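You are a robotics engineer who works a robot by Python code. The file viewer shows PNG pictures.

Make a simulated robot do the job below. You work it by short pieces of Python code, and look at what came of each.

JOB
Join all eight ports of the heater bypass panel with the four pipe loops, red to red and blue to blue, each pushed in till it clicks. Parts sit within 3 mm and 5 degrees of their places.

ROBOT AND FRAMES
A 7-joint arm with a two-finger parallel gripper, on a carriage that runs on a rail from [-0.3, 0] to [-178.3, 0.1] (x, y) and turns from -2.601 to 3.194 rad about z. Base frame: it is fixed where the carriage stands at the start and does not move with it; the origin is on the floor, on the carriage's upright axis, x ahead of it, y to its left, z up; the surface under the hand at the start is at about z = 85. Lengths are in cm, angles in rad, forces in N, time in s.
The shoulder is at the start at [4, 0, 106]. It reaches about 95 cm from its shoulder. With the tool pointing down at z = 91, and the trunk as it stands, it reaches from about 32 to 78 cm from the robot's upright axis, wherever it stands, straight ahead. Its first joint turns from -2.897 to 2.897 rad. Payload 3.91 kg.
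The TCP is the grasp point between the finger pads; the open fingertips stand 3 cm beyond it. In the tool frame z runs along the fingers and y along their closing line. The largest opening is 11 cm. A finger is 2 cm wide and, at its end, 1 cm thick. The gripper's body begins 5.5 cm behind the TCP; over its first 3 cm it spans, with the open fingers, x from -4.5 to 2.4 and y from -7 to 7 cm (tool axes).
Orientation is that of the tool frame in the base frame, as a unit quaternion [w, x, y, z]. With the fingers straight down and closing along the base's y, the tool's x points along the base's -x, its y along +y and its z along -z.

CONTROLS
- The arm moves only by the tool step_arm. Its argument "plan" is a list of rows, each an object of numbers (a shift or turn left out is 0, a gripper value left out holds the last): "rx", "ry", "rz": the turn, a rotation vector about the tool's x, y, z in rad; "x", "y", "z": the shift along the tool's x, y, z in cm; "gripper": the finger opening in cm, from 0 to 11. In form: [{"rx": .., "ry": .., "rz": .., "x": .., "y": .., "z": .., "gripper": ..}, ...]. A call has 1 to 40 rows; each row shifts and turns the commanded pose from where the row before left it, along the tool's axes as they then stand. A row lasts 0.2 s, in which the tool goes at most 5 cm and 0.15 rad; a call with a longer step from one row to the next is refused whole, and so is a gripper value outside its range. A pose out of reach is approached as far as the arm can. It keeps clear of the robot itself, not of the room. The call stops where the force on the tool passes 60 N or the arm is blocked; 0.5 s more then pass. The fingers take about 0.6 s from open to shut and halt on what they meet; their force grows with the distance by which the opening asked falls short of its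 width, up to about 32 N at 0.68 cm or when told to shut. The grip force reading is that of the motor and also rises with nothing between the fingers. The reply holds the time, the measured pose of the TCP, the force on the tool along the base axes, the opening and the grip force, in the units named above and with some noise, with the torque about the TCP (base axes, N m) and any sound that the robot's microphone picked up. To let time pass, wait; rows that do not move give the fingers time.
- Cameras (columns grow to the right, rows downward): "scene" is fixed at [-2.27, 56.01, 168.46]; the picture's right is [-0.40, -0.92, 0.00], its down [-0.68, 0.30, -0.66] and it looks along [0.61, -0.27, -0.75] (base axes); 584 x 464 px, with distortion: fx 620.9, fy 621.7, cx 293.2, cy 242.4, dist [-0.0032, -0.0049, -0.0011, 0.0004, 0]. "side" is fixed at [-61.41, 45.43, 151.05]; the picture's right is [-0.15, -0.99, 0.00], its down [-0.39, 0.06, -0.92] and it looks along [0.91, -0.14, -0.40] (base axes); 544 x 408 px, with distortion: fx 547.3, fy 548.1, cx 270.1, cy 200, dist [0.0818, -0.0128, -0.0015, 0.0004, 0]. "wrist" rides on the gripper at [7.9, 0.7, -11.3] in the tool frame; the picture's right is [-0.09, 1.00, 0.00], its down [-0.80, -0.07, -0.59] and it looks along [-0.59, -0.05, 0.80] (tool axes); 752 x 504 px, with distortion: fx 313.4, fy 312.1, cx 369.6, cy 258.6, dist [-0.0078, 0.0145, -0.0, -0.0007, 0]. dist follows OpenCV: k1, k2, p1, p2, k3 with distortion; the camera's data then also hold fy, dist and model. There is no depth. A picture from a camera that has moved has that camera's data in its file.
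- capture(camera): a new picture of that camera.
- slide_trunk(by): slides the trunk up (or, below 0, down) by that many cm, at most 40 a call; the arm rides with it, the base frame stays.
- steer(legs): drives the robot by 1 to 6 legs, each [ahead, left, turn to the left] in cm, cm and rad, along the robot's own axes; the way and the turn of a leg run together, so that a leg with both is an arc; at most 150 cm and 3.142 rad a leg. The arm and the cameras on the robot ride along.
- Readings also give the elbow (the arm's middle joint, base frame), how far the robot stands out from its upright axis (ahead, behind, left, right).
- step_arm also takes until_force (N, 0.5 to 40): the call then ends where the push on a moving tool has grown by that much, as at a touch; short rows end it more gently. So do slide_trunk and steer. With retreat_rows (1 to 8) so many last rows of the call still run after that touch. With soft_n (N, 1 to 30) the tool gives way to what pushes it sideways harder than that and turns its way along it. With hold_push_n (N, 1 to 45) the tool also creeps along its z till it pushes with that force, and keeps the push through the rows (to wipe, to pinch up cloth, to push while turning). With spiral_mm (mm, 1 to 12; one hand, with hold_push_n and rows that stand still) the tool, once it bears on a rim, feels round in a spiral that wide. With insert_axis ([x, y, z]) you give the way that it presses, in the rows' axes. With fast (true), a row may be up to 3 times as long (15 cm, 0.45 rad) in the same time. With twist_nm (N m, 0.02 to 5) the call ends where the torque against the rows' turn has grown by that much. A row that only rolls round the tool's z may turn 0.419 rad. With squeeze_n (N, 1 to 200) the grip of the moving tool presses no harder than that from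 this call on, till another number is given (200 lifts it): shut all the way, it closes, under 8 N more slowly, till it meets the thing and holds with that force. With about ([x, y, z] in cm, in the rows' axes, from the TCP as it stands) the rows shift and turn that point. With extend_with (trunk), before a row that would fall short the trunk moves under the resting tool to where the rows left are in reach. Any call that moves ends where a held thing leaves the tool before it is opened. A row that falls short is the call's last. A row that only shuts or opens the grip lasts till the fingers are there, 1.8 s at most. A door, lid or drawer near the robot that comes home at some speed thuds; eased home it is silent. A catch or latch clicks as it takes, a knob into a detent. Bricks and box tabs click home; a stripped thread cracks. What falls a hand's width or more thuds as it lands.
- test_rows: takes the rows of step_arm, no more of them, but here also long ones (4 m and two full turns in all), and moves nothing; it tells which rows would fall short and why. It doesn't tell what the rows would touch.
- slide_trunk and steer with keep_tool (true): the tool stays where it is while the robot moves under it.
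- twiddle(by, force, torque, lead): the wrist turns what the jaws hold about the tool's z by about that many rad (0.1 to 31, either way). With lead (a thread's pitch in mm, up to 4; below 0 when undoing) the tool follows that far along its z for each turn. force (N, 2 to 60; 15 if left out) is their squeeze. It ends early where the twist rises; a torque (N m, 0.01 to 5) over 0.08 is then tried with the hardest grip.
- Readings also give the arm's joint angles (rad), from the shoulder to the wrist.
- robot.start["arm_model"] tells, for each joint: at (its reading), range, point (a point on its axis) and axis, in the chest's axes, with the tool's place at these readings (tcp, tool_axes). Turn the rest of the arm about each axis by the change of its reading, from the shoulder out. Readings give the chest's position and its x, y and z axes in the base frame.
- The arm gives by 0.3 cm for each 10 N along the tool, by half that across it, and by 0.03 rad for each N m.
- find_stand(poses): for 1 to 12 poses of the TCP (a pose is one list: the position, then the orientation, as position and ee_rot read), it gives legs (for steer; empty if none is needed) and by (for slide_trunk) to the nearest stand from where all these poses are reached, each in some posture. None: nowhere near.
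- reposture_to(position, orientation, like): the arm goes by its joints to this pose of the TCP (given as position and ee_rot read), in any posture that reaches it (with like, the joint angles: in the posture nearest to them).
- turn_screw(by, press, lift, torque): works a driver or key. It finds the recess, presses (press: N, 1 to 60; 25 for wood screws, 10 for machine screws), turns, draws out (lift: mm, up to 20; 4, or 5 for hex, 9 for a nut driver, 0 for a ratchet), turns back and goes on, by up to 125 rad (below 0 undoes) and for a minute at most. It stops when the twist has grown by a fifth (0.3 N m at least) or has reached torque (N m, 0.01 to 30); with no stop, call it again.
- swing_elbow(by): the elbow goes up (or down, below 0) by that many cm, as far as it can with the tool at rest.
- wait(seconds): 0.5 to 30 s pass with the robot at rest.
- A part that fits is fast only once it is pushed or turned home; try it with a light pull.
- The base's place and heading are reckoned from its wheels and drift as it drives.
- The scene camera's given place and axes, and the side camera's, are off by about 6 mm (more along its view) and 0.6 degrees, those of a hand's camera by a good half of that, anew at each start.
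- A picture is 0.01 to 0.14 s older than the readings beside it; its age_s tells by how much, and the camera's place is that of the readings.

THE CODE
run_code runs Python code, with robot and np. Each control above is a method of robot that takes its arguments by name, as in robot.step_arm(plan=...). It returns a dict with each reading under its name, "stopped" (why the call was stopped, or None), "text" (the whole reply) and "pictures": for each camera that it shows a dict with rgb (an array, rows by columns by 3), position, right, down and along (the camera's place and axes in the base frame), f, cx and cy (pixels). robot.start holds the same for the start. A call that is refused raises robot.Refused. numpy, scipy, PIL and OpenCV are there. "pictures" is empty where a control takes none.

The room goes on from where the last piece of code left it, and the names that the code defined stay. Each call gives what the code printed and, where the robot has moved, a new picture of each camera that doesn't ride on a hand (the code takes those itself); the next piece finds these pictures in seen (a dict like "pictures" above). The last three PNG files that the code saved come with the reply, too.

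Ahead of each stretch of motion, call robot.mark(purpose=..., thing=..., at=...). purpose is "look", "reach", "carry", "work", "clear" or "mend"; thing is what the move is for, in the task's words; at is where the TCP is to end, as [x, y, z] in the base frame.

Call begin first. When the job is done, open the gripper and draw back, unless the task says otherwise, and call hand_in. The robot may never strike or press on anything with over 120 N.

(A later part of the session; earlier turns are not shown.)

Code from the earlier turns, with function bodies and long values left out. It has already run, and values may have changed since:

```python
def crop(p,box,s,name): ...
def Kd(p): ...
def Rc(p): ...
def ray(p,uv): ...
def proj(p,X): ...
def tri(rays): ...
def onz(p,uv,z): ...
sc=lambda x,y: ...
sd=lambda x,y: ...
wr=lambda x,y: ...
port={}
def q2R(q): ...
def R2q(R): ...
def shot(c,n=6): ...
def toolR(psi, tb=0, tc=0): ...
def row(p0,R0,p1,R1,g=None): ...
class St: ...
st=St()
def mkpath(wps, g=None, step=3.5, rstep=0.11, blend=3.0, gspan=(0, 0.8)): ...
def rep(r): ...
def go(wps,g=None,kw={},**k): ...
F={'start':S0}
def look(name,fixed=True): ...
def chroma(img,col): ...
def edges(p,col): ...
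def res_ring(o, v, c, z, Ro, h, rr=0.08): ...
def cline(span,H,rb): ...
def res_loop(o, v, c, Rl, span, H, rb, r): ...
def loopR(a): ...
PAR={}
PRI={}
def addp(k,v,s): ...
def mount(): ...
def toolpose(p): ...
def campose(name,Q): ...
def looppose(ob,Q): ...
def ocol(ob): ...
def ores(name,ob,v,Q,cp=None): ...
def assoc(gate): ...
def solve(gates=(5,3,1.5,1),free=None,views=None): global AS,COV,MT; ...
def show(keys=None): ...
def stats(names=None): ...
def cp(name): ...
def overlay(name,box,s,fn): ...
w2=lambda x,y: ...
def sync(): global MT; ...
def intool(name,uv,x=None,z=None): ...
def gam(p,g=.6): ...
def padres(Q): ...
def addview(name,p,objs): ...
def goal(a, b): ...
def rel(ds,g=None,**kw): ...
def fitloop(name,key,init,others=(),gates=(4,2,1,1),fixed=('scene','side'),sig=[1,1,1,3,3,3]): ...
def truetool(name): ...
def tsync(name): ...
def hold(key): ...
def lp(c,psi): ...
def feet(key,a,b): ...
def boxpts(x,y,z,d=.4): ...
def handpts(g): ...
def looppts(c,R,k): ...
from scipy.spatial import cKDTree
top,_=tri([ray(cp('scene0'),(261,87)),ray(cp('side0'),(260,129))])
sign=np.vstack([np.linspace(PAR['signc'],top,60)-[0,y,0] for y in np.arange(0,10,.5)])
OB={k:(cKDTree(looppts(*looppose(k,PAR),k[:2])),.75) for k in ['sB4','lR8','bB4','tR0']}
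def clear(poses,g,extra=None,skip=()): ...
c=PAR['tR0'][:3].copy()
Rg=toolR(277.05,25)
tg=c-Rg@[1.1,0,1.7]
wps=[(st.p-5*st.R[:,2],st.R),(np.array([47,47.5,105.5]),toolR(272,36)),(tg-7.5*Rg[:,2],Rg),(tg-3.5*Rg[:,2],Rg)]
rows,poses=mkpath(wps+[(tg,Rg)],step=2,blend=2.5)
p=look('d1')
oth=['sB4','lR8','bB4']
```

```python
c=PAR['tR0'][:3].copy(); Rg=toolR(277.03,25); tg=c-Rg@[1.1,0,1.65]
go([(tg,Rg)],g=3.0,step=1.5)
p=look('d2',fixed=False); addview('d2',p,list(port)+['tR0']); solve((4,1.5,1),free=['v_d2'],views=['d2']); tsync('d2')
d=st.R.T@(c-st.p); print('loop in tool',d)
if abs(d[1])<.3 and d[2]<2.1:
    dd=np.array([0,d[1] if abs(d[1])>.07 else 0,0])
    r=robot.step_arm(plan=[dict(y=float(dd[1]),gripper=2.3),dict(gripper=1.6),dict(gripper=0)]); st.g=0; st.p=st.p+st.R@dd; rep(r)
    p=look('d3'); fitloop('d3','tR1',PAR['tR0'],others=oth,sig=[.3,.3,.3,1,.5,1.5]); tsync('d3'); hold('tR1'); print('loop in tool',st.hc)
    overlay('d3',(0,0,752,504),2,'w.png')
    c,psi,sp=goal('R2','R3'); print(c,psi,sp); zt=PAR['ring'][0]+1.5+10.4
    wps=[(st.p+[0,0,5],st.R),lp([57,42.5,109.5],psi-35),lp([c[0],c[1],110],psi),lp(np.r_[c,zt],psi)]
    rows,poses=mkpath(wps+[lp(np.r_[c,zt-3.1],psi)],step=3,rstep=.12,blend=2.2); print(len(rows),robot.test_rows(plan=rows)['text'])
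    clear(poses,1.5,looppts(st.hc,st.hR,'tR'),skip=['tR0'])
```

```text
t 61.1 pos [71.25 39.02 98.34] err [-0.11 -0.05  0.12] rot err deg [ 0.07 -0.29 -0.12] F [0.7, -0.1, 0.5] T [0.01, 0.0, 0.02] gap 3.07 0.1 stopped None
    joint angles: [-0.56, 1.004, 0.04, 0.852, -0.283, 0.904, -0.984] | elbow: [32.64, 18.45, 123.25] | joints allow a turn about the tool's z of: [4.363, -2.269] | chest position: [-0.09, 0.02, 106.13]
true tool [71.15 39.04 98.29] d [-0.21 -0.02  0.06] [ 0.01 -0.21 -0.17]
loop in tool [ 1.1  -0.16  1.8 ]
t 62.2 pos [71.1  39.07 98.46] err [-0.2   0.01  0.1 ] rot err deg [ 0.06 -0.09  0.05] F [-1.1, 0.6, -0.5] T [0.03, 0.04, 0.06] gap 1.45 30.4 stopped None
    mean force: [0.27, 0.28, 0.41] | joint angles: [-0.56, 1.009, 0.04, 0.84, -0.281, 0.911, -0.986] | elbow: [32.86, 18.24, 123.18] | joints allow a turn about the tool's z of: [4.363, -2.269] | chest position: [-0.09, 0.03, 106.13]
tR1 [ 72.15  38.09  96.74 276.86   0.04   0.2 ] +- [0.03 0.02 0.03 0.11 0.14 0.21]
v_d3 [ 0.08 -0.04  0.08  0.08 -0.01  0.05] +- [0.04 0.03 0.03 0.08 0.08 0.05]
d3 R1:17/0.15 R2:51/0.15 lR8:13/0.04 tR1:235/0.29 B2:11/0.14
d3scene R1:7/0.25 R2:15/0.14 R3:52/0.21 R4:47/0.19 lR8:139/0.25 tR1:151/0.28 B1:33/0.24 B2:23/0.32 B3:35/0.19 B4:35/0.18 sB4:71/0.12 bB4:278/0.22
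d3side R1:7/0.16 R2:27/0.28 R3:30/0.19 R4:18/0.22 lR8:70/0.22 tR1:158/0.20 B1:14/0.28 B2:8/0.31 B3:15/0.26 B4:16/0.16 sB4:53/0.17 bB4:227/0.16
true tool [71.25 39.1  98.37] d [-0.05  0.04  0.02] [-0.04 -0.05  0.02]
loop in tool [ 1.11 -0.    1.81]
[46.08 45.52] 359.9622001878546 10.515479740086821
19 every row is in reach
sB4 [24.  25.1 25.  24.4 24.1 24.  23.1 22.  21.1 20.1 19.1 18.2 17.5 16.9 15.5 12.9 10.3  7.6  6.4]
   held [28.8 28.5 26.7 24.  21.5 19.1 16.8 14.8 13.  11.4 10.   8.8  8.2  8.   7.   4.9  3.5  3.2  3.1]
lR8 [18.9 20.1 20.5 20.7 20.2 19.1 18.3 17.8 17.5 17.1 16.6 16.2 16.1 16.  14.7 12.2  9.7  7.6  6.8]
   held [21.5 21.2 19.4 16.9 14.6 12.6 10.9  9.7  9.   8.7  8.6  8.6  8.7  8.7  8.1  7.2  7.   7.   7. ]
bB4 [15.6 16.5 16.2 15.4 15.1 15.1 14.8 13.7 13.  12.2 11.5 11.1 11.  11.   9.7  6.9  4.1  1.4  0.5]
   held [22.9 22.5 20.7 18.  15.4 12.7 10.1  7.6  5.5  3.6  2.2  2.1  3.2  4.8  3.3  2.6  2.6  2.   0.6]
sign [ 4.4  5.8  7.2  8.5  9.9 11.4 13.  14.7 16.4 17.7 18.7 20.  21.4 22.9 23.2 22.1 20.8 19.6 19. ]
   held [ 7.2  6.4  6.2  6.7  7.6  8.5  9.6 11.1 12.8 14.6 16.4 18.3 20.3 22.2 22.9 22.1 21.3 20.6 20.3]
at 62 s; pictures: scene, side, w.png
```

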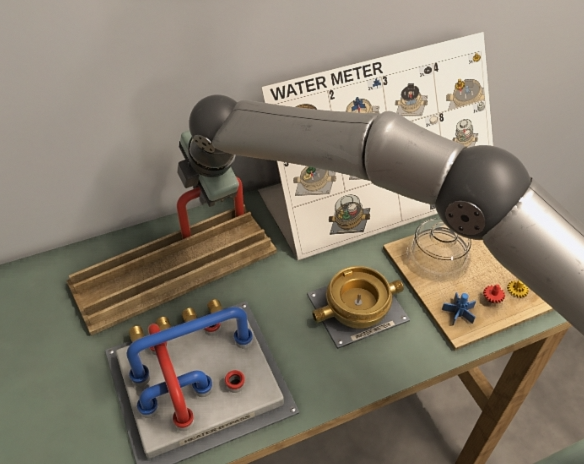

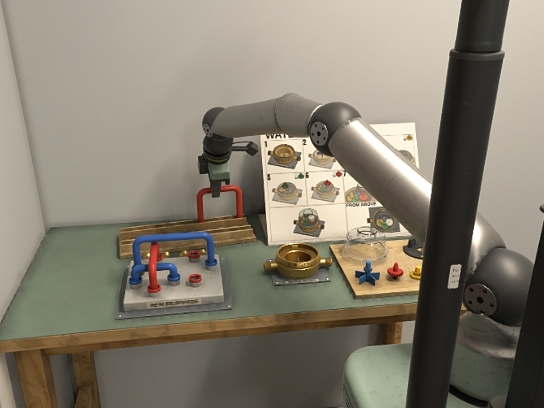

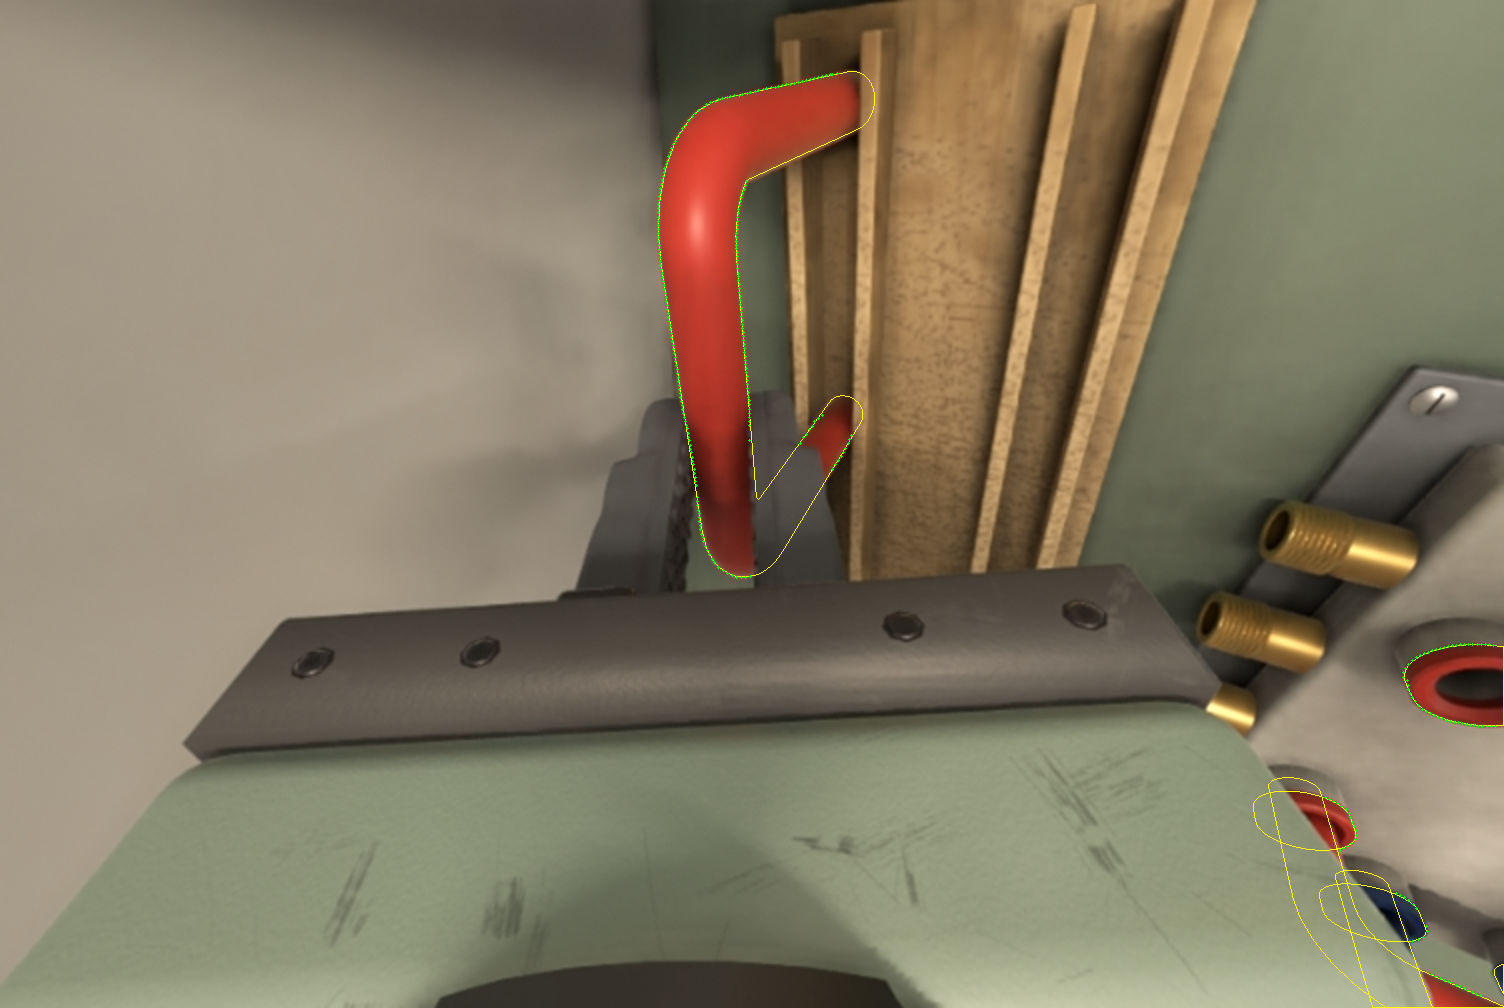

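```python
robot.mark(purpose='carry',thing='tall red pipe loop',at=lp(np.r_[c,zt-3.05],psi)[0].tolist())
go(wps,step=2.8,rstep=.12,blend=2.2)
p=look('d4')
addp('tR2',np.r_[c,zt,psi,0,0],[1,1,1,3,3,3]); objs=list(port)+oth+['tR2']
addview('d4',p,objs);addview('d4scene',F['d4']['scene'],objs);addview('d4side',F['d4']['side'],objs)
solve((4,2,1,1)); show(['wrist','ring','dim_tR','tR2','v_d4']); stats(['d4','d4scene','d4side']); print(goal('R2','R3'))
feet('tR2','R2','R3'); tsync('d4')
overlay('d4',(0,0,752,504),2,'w.png');overlay('d4scene',(80,270,280,464),5,'a.png');overlay('d4side',(100,190,240,330),7,'b.png')
```

```text
t 66.2 pos [ 45.26  44.72 103.08] err [ 0.3  -0.03  0.  ] rot err deg [0.01 0.11 0.01] F [-0.2, 0.2, -0.9] T [0.03, 0.04, 0.04] gap 1.44 30.1 stopped None
    joint angles: [-0.237, 0.607, 0.686, 1.607, -0.091, 0.724, -2.313] | elbow: [26.84, 8.08, 135.73] | joints allow a turn about the tool's z of: [6.109, -1.396] | chest position: [-0.09, 0.04, 106.13]
wrist [ 0.34  0.14 -0.25 -0.21  0.44  0.04] +- [0.02 0.02 0.03 0.04 0.04 0.04]
ring [89.54  1.4   0.55] +- [0.04 0.   0.01]
dim_tR [10.53 10.34  1.83] +- [0.02 0.07 0.02]
tR2 [ 46.2   45.52 101.52 360.06   0.04   0.24] +- [0.03 0.02 0.04 0.12 0.19 0.15]
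v_d4 [ 0.03 -0.01 -0.02  0.06  0.12 -0.03] +- [0.03 0.03 0.03 0.08 0.07 0.06]
d4 R1:37/0.23 R2:50/0.23 R3:26/0.38 lR8:136/0.21 tR2:233/0.30 B1:46/0.27 B3:24/0.42 sB4:28/0.15 bB4:184/0.15
d4scene R2:12/0.24 R3:41/0.21 R4:46/0.22 lR8:138/0.18 tR2:132/0.19 B1:27/0.26 B2:25/0.32 B3:34/0.21 B4:35/0.16 sB4:71/0.10 bB4:224/0.20
d4side R1:6/0.25 R2:10/0.21 R3:30/0.21 R4:17/0.21 lR8:67/0.28 tR2:105/0.24 B1:12/0.24 B2:8/0.29 B3:15/0.24 B4:15/0.14 sB4:53/0.14 bB4:202/0.16
(array([46.08, 45.52]), np.float64(359.9789030308541), np.float64(10.514215057585512))
foot-port [0.12 0.06 1.64] [0.11 0.04 1.65]
true tool [ 45.11  44.75 103.17] d [0.15 0.   0.09] [0.04 0.04 0.02]
at 66 s; pictures: scene, side, w.png, a.png, b.png
```

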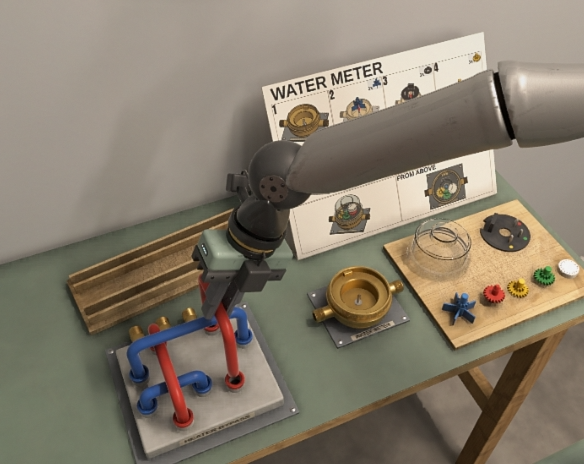

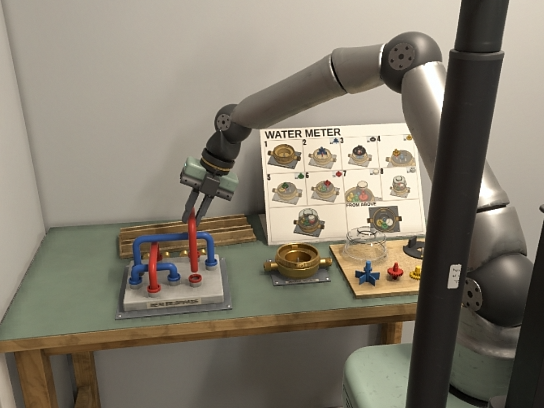

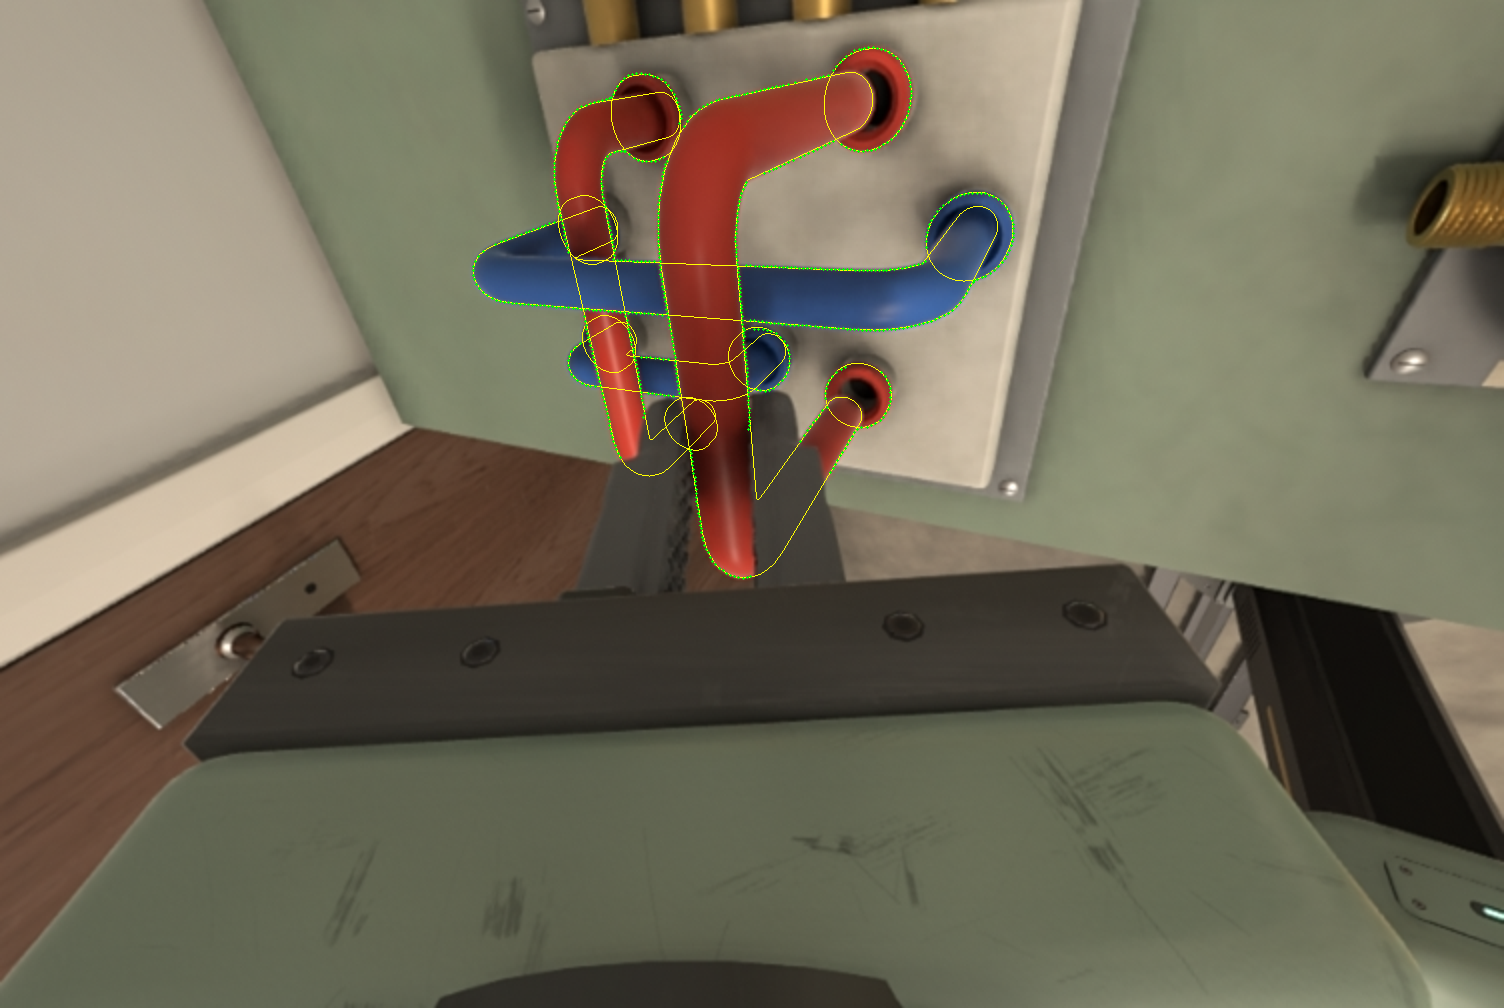

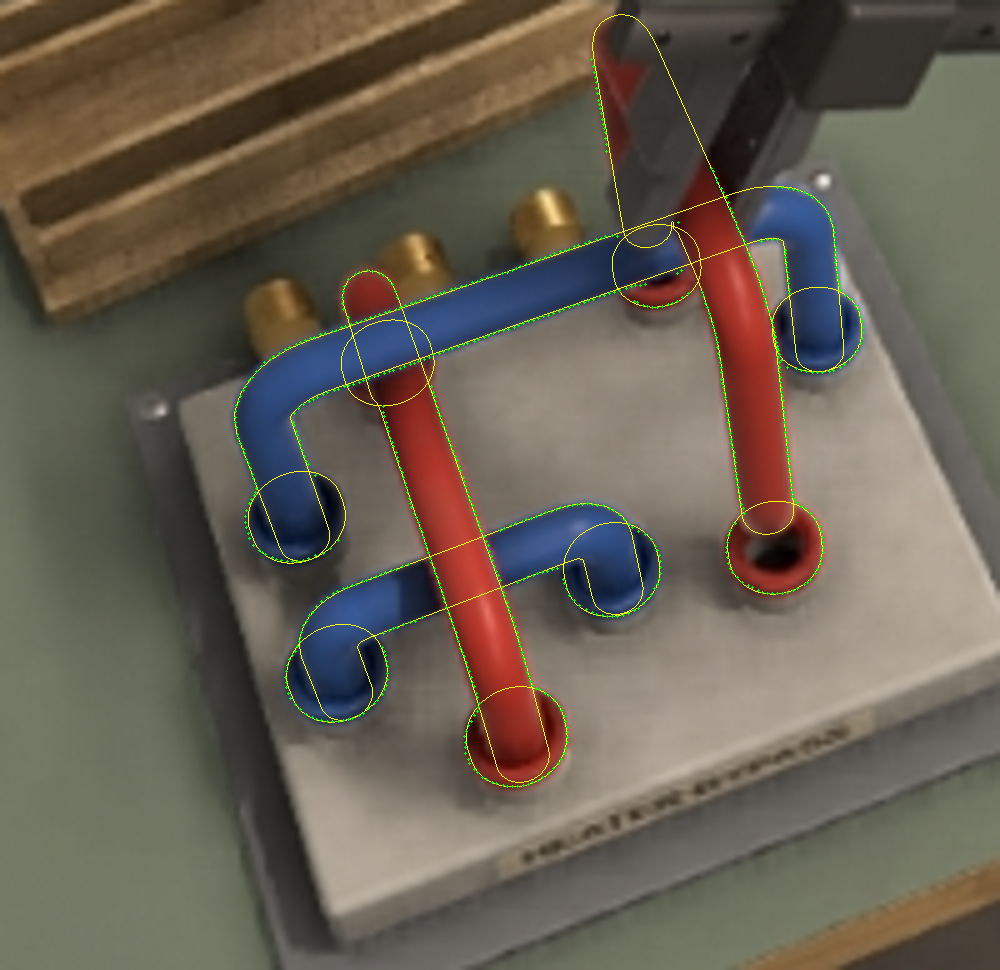

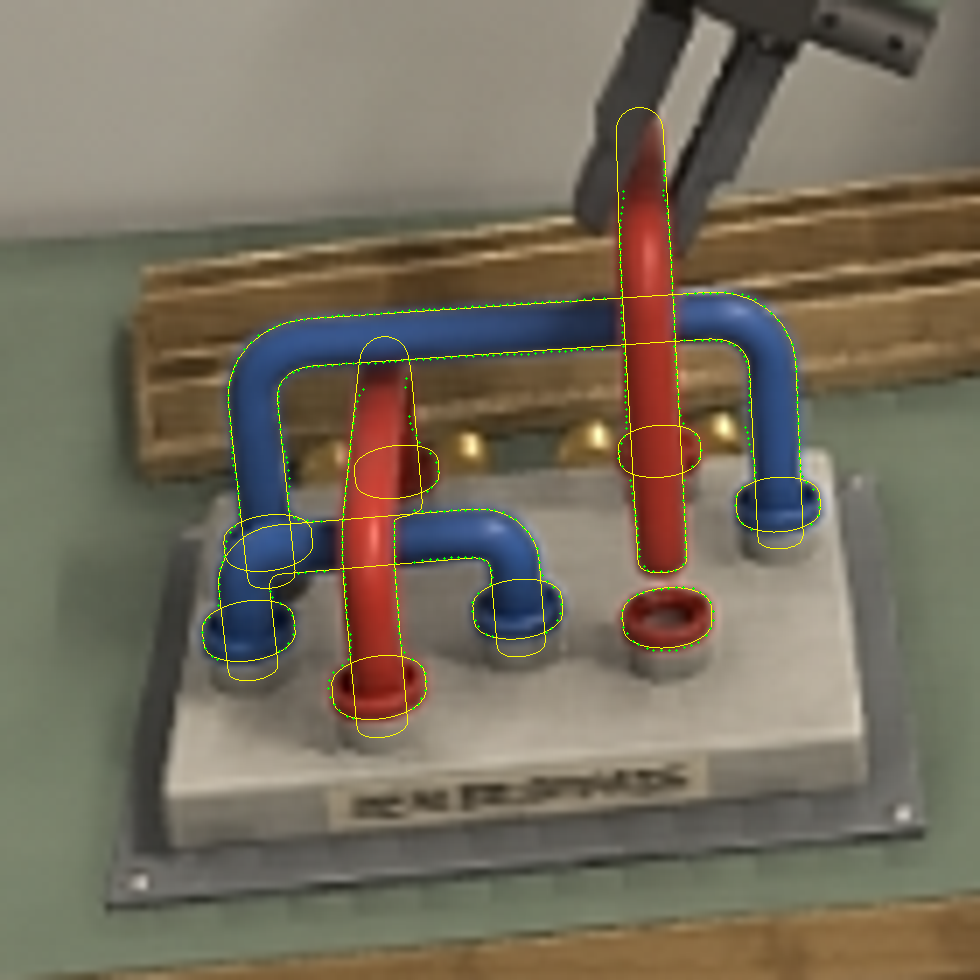

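```python
hold('tR2'); c,psi,sp=goal('R2','R3'); m=feet('tR2','R2','R3').mean(0)
robot.mark(purpose='work',thing='tall red pipe loop',at=(st.p-[m[0],m[1],m[2]+1.55]).tolist())
r=rel([(-m[0]*.45,-m[1]*.4,-.5)]*2+[(0,0,-.33)]*5+[(0,0,-.2)]*11,until_force=22)
p=look('d6'); fitloop('d6','tR4',np.r_[c,(st.p+st.R@st.hc)[2],psi,0,0],others=oth); feet('tR4','R2','R3')
crop(F['d6']['side'],(100,190,240,330),7,'b.png')
```

```text
foot-port [0.12 0.06 1.64] [0.11 0.04 1.65]
t 70.0 pos [ 44.97  44.76 100.09] err [-0.04  0.05  1.77] rot err deg [ 0.56 -0.38 -0.1 ] F [0.4, 0.4, 2.5] T [0.12, -0.01, -0.02] gap 1.44 29.5 stopped stopped in row 17: the force on the tool changed by as much as was asked; the commanded pose now lies on the row's line, as far along as the tool got
    joint angles: [-0.241, 0.642, 0.677, 1.653, -0.112, 0.639, -2.311] | elbow: [27.8, 8.32, 134.64] | joints allow a turn about the tool's z of: [6.109, -1.396] | chest position: [-0.1, 0.02, 106.11] | heard: snap | stopped in row 17: the force on the tool changed by as much as was asked; the commanded pose now lies on the row's line, as far along as the tool got
tR4 [ 46.08  45.49  98.38 360.06   0.04   0.26] +- [0.01 0.01 0.02 0.11 0.23 0.2 ]
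v_d6 [-0.02  0.01  0.07  0.07  0.02 -0.03] +- [0.03 0.01 0.01 0.04 0.07 0.04]
d6 R1:41/0.20 R2:58/0.32 R3:36/0.37 lR8:171/0.20 tR4:216/0.30 B1:51/0.37 sB4:35/0.24 bB4:196/0.26
d6scene R3:39/0.21 R4:46/0.22 lR8:138/0.18 tR4:123/0.16 B1:30/0.36 B2:28/0.30 B3:35/0.27 B4:36/0.17 sB4:72/0.10 bB4:193/0.20
d6side R1:7/0.27 R2:11/0.33 R3:15/0.17 R4:17/0.20 lR8:70/0.22 tR4:79/0.19 B1:13/0.23 B2:8/0.29 B3:15/0.22 B4:15/0.14 sB4:53/0.16 bB4:187/0.17
foot-port [ 0.01  0.03 -1.51] [-0.01  0.01 -1.5 ]
at 70 s; pictures: scene, side, w.png, b.png
```

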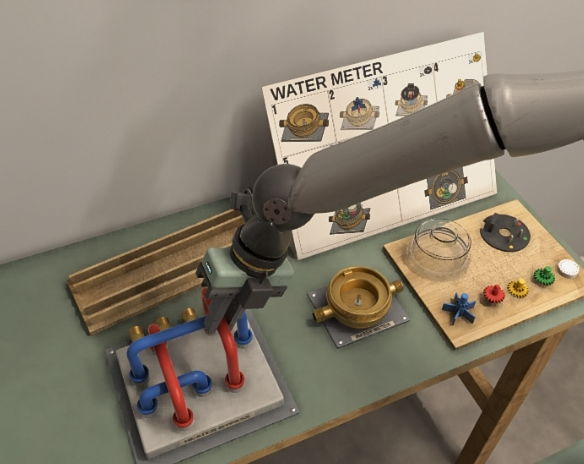

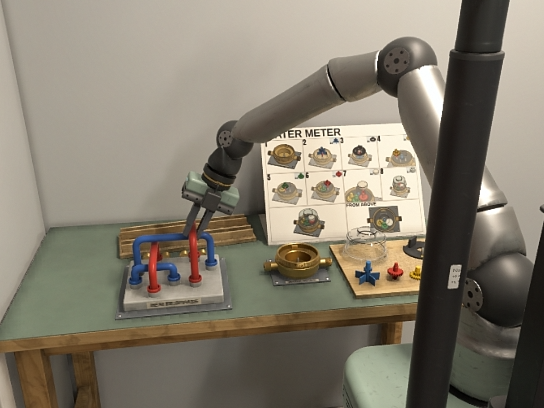

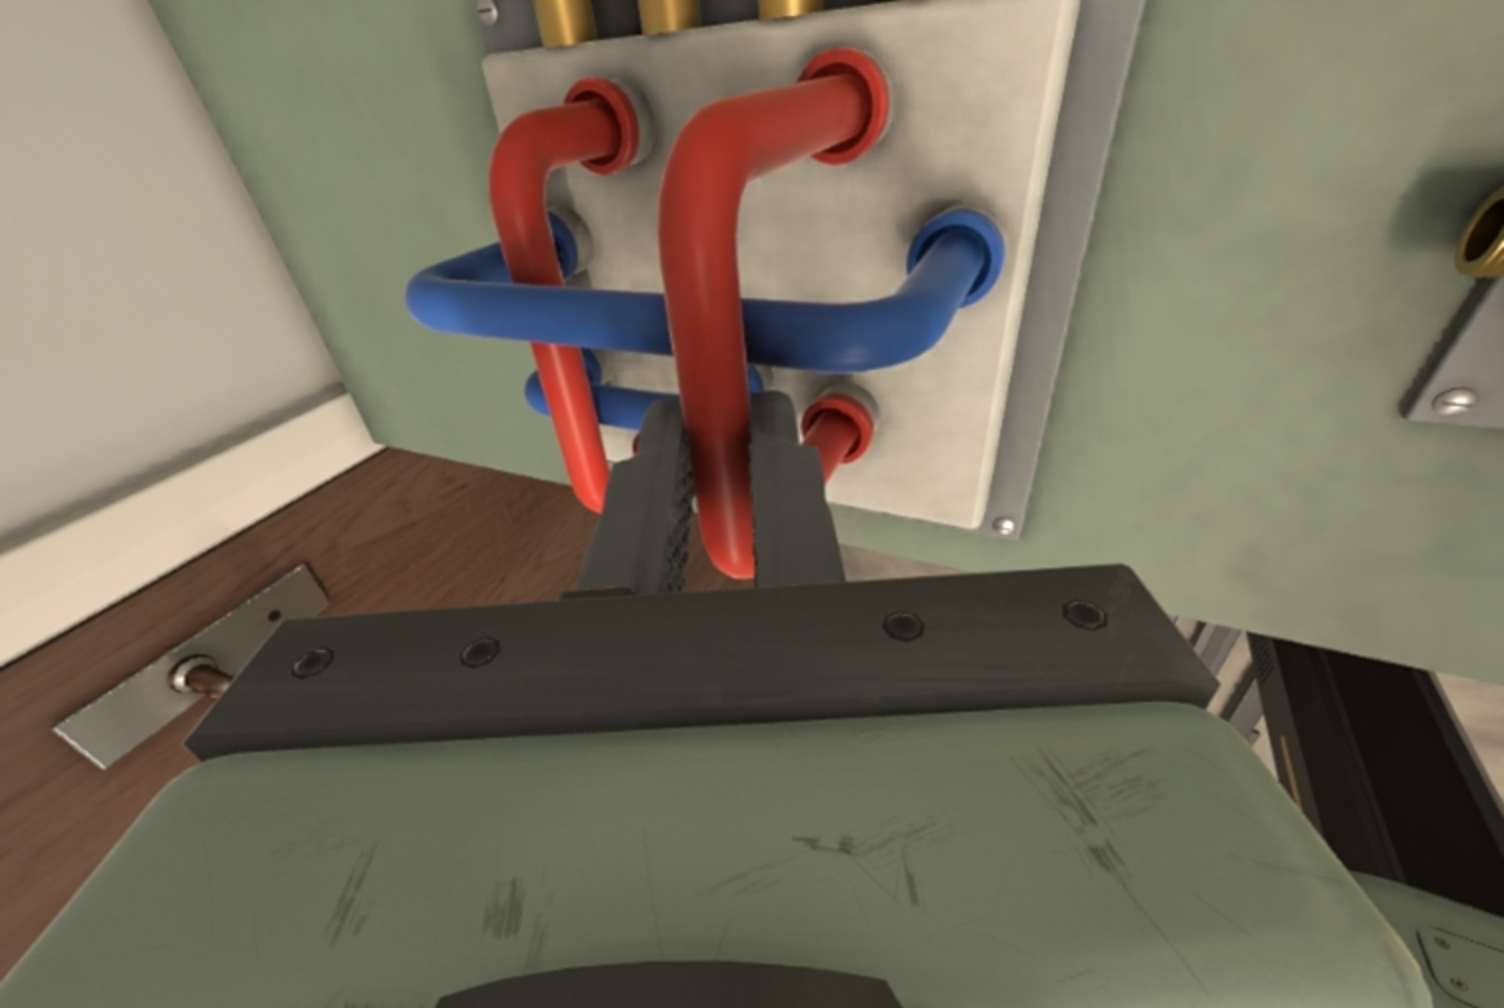

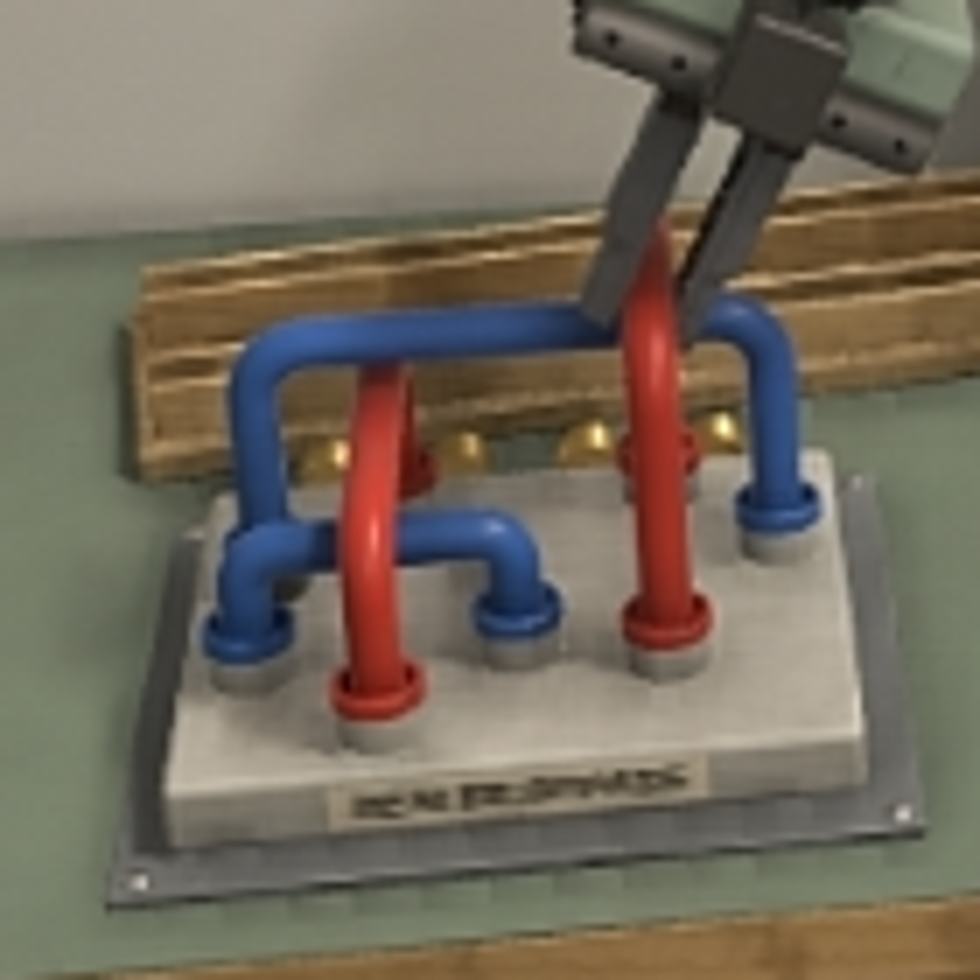

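```python
r=rel([(0,0,.19)]*3+[(0,0,0)]*2)
```

```text
t 71.3 pos [ 44.89  44.47 100.54] err [-0.08 -0.29 -0.12] rot err deg [-0.02  0.16  0.13] F [0.4, 0.5, 0.2] T [0.01, 0.0, 0.0] gap 1.44 30.3 stopped None
    mean force: [0.58, 1.16, -3.43] | joint angles: [-0.243, 0.637, 0.679, 1.641, -0.112, 0.668, -2.309] | elbow: [27.86, 8.13, 135.03] | joints allow a turn about the tool's z of: [6.109, -1.396] | chest position: [-0.08, 0.04, 106.14] | heard: pop
at 71 s; pictures: scene, side
```

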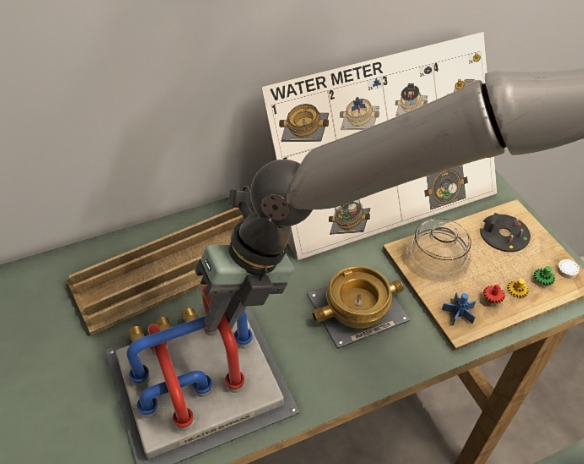

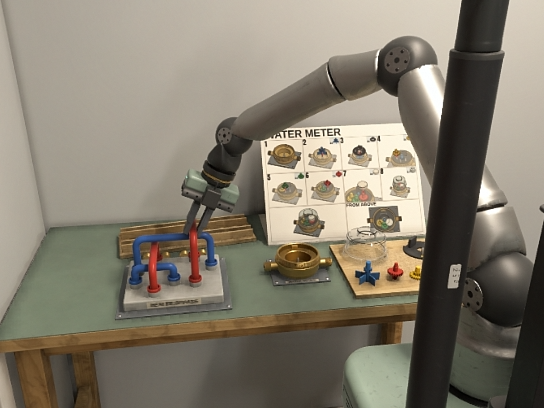

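```python
p=look('d7'); fitloop('d7','tR5',PAR['tR4']+[0,-.2,.45,0,0,0],others=oth); o=feet('tR5','R2','R3'); tsync('d7'); hold('tR5'); print(st.hc)
zt=PAR['ring'][0]+.4+PAR['dim_tR'][1]
robot.mark(purpose='mend',thing='tall red pipe loop',at=lp(np.r_[c,zt],psi)[0].tolist())
go([lp(np.r_[c,zt],psi)],step=.7)
p=look('d8'); fitloop('d8','tR6',np.r_[c,zt,psi,0,0],others=oth); o=feet('tR6','R2','R3'); tsync('d8')
```

```text
tR5 [ 46.04  45.39  98.89 360.12  -0.09   0.42] +- [0.02 0.01 0.02 0.11 0.23 0.18]
v_d7 [ 0.02  0.07  0.02  0.1   0.05 -0.02] +- [0.03 0.02 0.01 0.05 0.06 0.05]
d7 R1:41/0.17 R2:56/0.31 R3:31/0.37 lR8:168/0.18 tR5:218/0.26 B1:50/0.32 B3:7/0.45 sB4:40/0.21 bB4:193/0.20
d7scene R3:43/0.22 R4:45/0.22 lR8:138/0.18 tR5:120/0.15 B1:32/0.26 B2:27/0.33 B3:35/0.25 B4:35/0.16 sB4:72/0.10 bB4:198/0.20
d7side R1:7/0.25 R2:14/0.36 R3:17/0.17 R4:17/0.21 lR8:70/0.24 tR5:86/0.15 B1:12/0.25 B2:8/0.28 B3:15/0.20 B4:15/0.16 sB4:53/0.17 bB4:192/0.17
foot-port [-0.01 -0.03 -0.98] [-0.02 -0.06 -1.  ]
true tool [ 44.95  44.62 100.53] d [-0.02 -0.14 -0.13] [-0.18  0.06  0.12]
[ 1.1  -0.01  1.81]
t 72.4 pos [ 44.99  44.85 101.88] err [ 0.01  0.09 -0.05] rot err deg [-0.01  0.26  0.09] F [-0.2, -0.1, -0.1] T [-0.02, -0.03, -0.01] gap 1.44 29.9 stopped None
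    joint angles: [-0.25, 0.628, 0.681, 1.609, -0.112, 0.716, -2.299] | elbow: [27.43, 8.53, 135.24] | joints allow a turn about the tool's z of: [6.109, -1.396] | chest position: [-0.09, 0.04, 106.13]
tR6 [ 46.14  45.66 100.25 360.07   0.11  -0.16] +- [0.02 0.01 0.02 0.09 0.18 0.14]
v_d8 [-0.04  0.06  0.03  0.09 -0.01 -0.08] +- [0.03 0.02 0.02 0.05 0.06 0.05]
d8 R1:46/0.17 R2:54/0.27 R3:34/0.57 lR8:148/0.18 tR6:229/0.28 B1:46/0.32 B3:14/0.56 sB4:31/0.25 bB4:194/0.15
d8scene R2:11/0.19 R3:41/0.20 R4:46/0.19 lR8:138/0.18 tR6:119/0.15 B1:32/0.39 B2:27/0.34 B3:35/0.24 B4:35/0.16 sB4:72/0.11 bB4:204/0.19
d8side R1:6/0.21 R2:11/0.27 R3:22/0.21 R4:17/0.21 lR8:69/0.28 tR6:94/0.18 B1:12/0.23 B2:8/0.27 B3:15/0.19 B4:16/0.12 sB4:53/0.17 bB4:199/0.16
foot-port [0.05 0.12 0.36] [0.04 0.11 0.38]
true tool [ 45.05  44.9  101.89] d [ 0.06  0.14 -0.03] [-0.06  0.11  0.11]
at 72 s; pictures: scene, side, w.png
```

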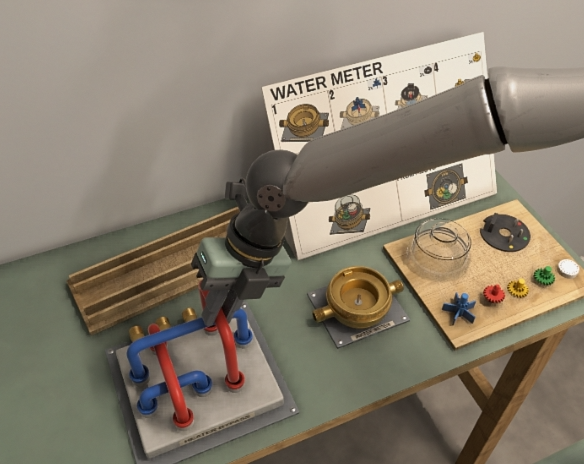

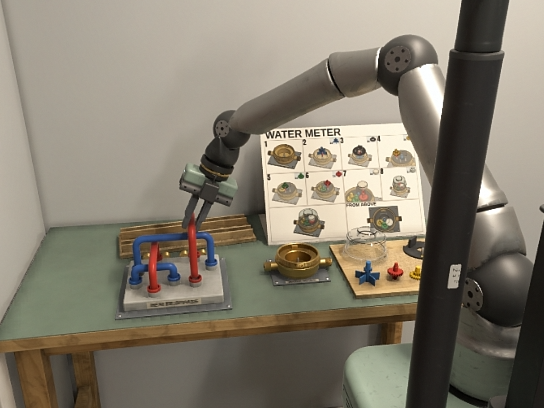

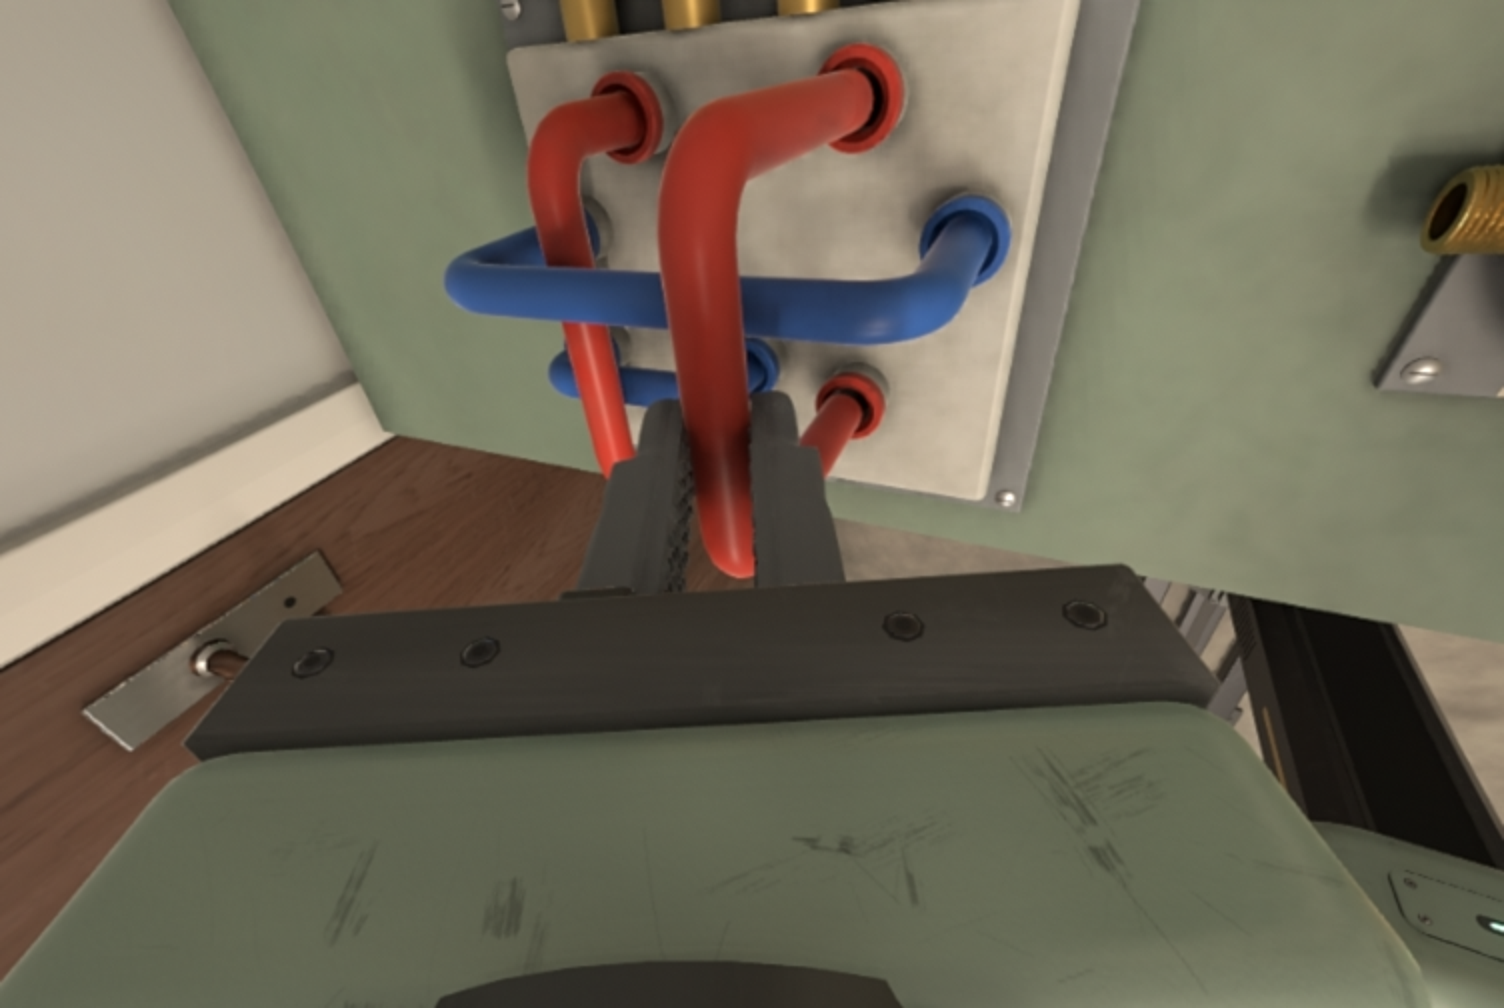

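```python
m=o.mean(0)
robot.mark(purpose='work',thing='tall red pipe loop',at=(st.p-[m[0],m[1],m[2]+1.55]).tolist())
r=rel([(-m[0]*.3,-m[1]*.3,-.2)]*2+[(0,0,-.35)]*3+[(0,0,-.22)]*10,until_force=22)
p=look('d9'); fitloop('d9','tR7',PAR['tR4'],others=oth); feet('tR7','R2','R3')
if 'snap' in r['text'] and r['stopped']:
    r=rel([(0,0,.12)]*3+[(0,0,0)]*4)
    p=look('d10'); fitloop('d10','tR8',PAR['tR4'],others=oth); feet('tR8','R2','R3')
```

```text
t 75.6 pos [ 44.95  44.72 100.07] err [-0.07 -0.12  1.83] rot err deg [ 0.52 -0.3  -0.12] F [-1.7, -2.2, 1.7] T [0.1, -0.06, 0.0] gap 1.44 29.8 stopped stopped in row 13: the force on the tool changed by as much as was asked; the commanded pose now lies on the row's line, as far along as the tool got
    joint angles: [-0.246, 0.648, 0.677, 1.641, -0.126, 0.66, -2.299] | elbow: [27.86, 8.38, 134.69] | joints allow a turn about the tool's z of: [6.109, -1.396] | chest position: [-0.11, 0.0, 106.11] | heard: snap | stopped in row 13: the force on the tool changed by as much as was asked; the commanded pose now lies on the row's line, as far along as the tool got
tR7 [ 46.08  45.49  98.37 360.1   -0.04   0.2 ] +- [0.02 0.01 0.02 0.11 0.25 0.2 ]
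v_d9 [ 0.04  0.05 -0.01  0.08  0.09  0.03] +- [0.03 0.01 0.01 0.04 0.07 0.05]
d9 R1:41/0.19 R2:56/0.31 R3:33/0.22 lR8:172/0.18 tR7:212/0.27 B1:51/0.39 sB4:38/0.25 bB4:203/0.27
d9scene R3:41/0.21 R4:45/0.21 lR8:138/0.18 tR7:110/0.15 B1:31/0.37 B2:28/0.33 B3:34/0.26 B4:35/0.16 sB4:72/0.11 bB4:194/0.19
d9side R1:7/0.24 R2:9/0.19 R3:16/0.19 R4:17/0.22 lR8:70/0.23 tR7:79/0.21 B1:13/0.22 B2:8/0.31 B3:15/0.23 B4:16/0.15 sB4:53/0.17 bB4:186/0.16
foot-port [ 0.02  0.02 -1.5 ] [ 0.    0.   -1.51]
t 77.0 pos [ 44.95  44.73 100.07] err [ 0.    0.01 -0.36] rot err deg [ 0.38 -0.07 -0.07] F [-2.0, -1.9, -9.9] T [0.01, -0.03, 0.03] gap 1.44 30.3 stopped None
    mean force: [-0.86, -1.81, -9.33] | joint angles: [-0.248, 0.646, 0.677, 1.641, -0.127, 0.663, -2.297] | elbow: [27.86, 8.38, 134.69] | joints allow a turn about the tool's z of: [6.109, -1.396] | chest position: [-0.07, 0.05, 106.13]
tR8 [ 46.08  45.49  98.37 360.09   0.02   0.25] +- [0.02 0.01 0.02 0.11 0.25 0.2 ]
v_d10 [ 0.01  0.06 -0.03  0.04  0.11 -0.09] +- [0.03 0.01 0.01 0.05 0.07 0.05]
d10 R1:43/0.24 R2:57/0.30 R3:32/0.25 lR8:170/0.19 tR8:212/0.28 B1:50/0.46 sB4:38/0.20 bB4:202/0.26
d10scene R3:42/0.24 R4:45/0.22 lR8:138/0.17 tR8:111/0.16 B1:31/0.35 B2:28/0.31 B3:35/0.25 B4:35/0.19 sB4:72/0.11 bB4:193/0.20
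d10side R1:6/0.20 R2:10/0.33 R3:15/0.20 R4:17/0.21 lR8:70/0.25 tR8:79/0.18 B1:13/0.23 B2:8/0.27 B3:15/0.21 B4:15/0.13 sB4:53/0.17 bB4:187/0.17
foot-port [ 0.01  0.03 -1.51] [-0.    0.01 -1.51]
at 77 s; pictures: scene, side, w.png
```

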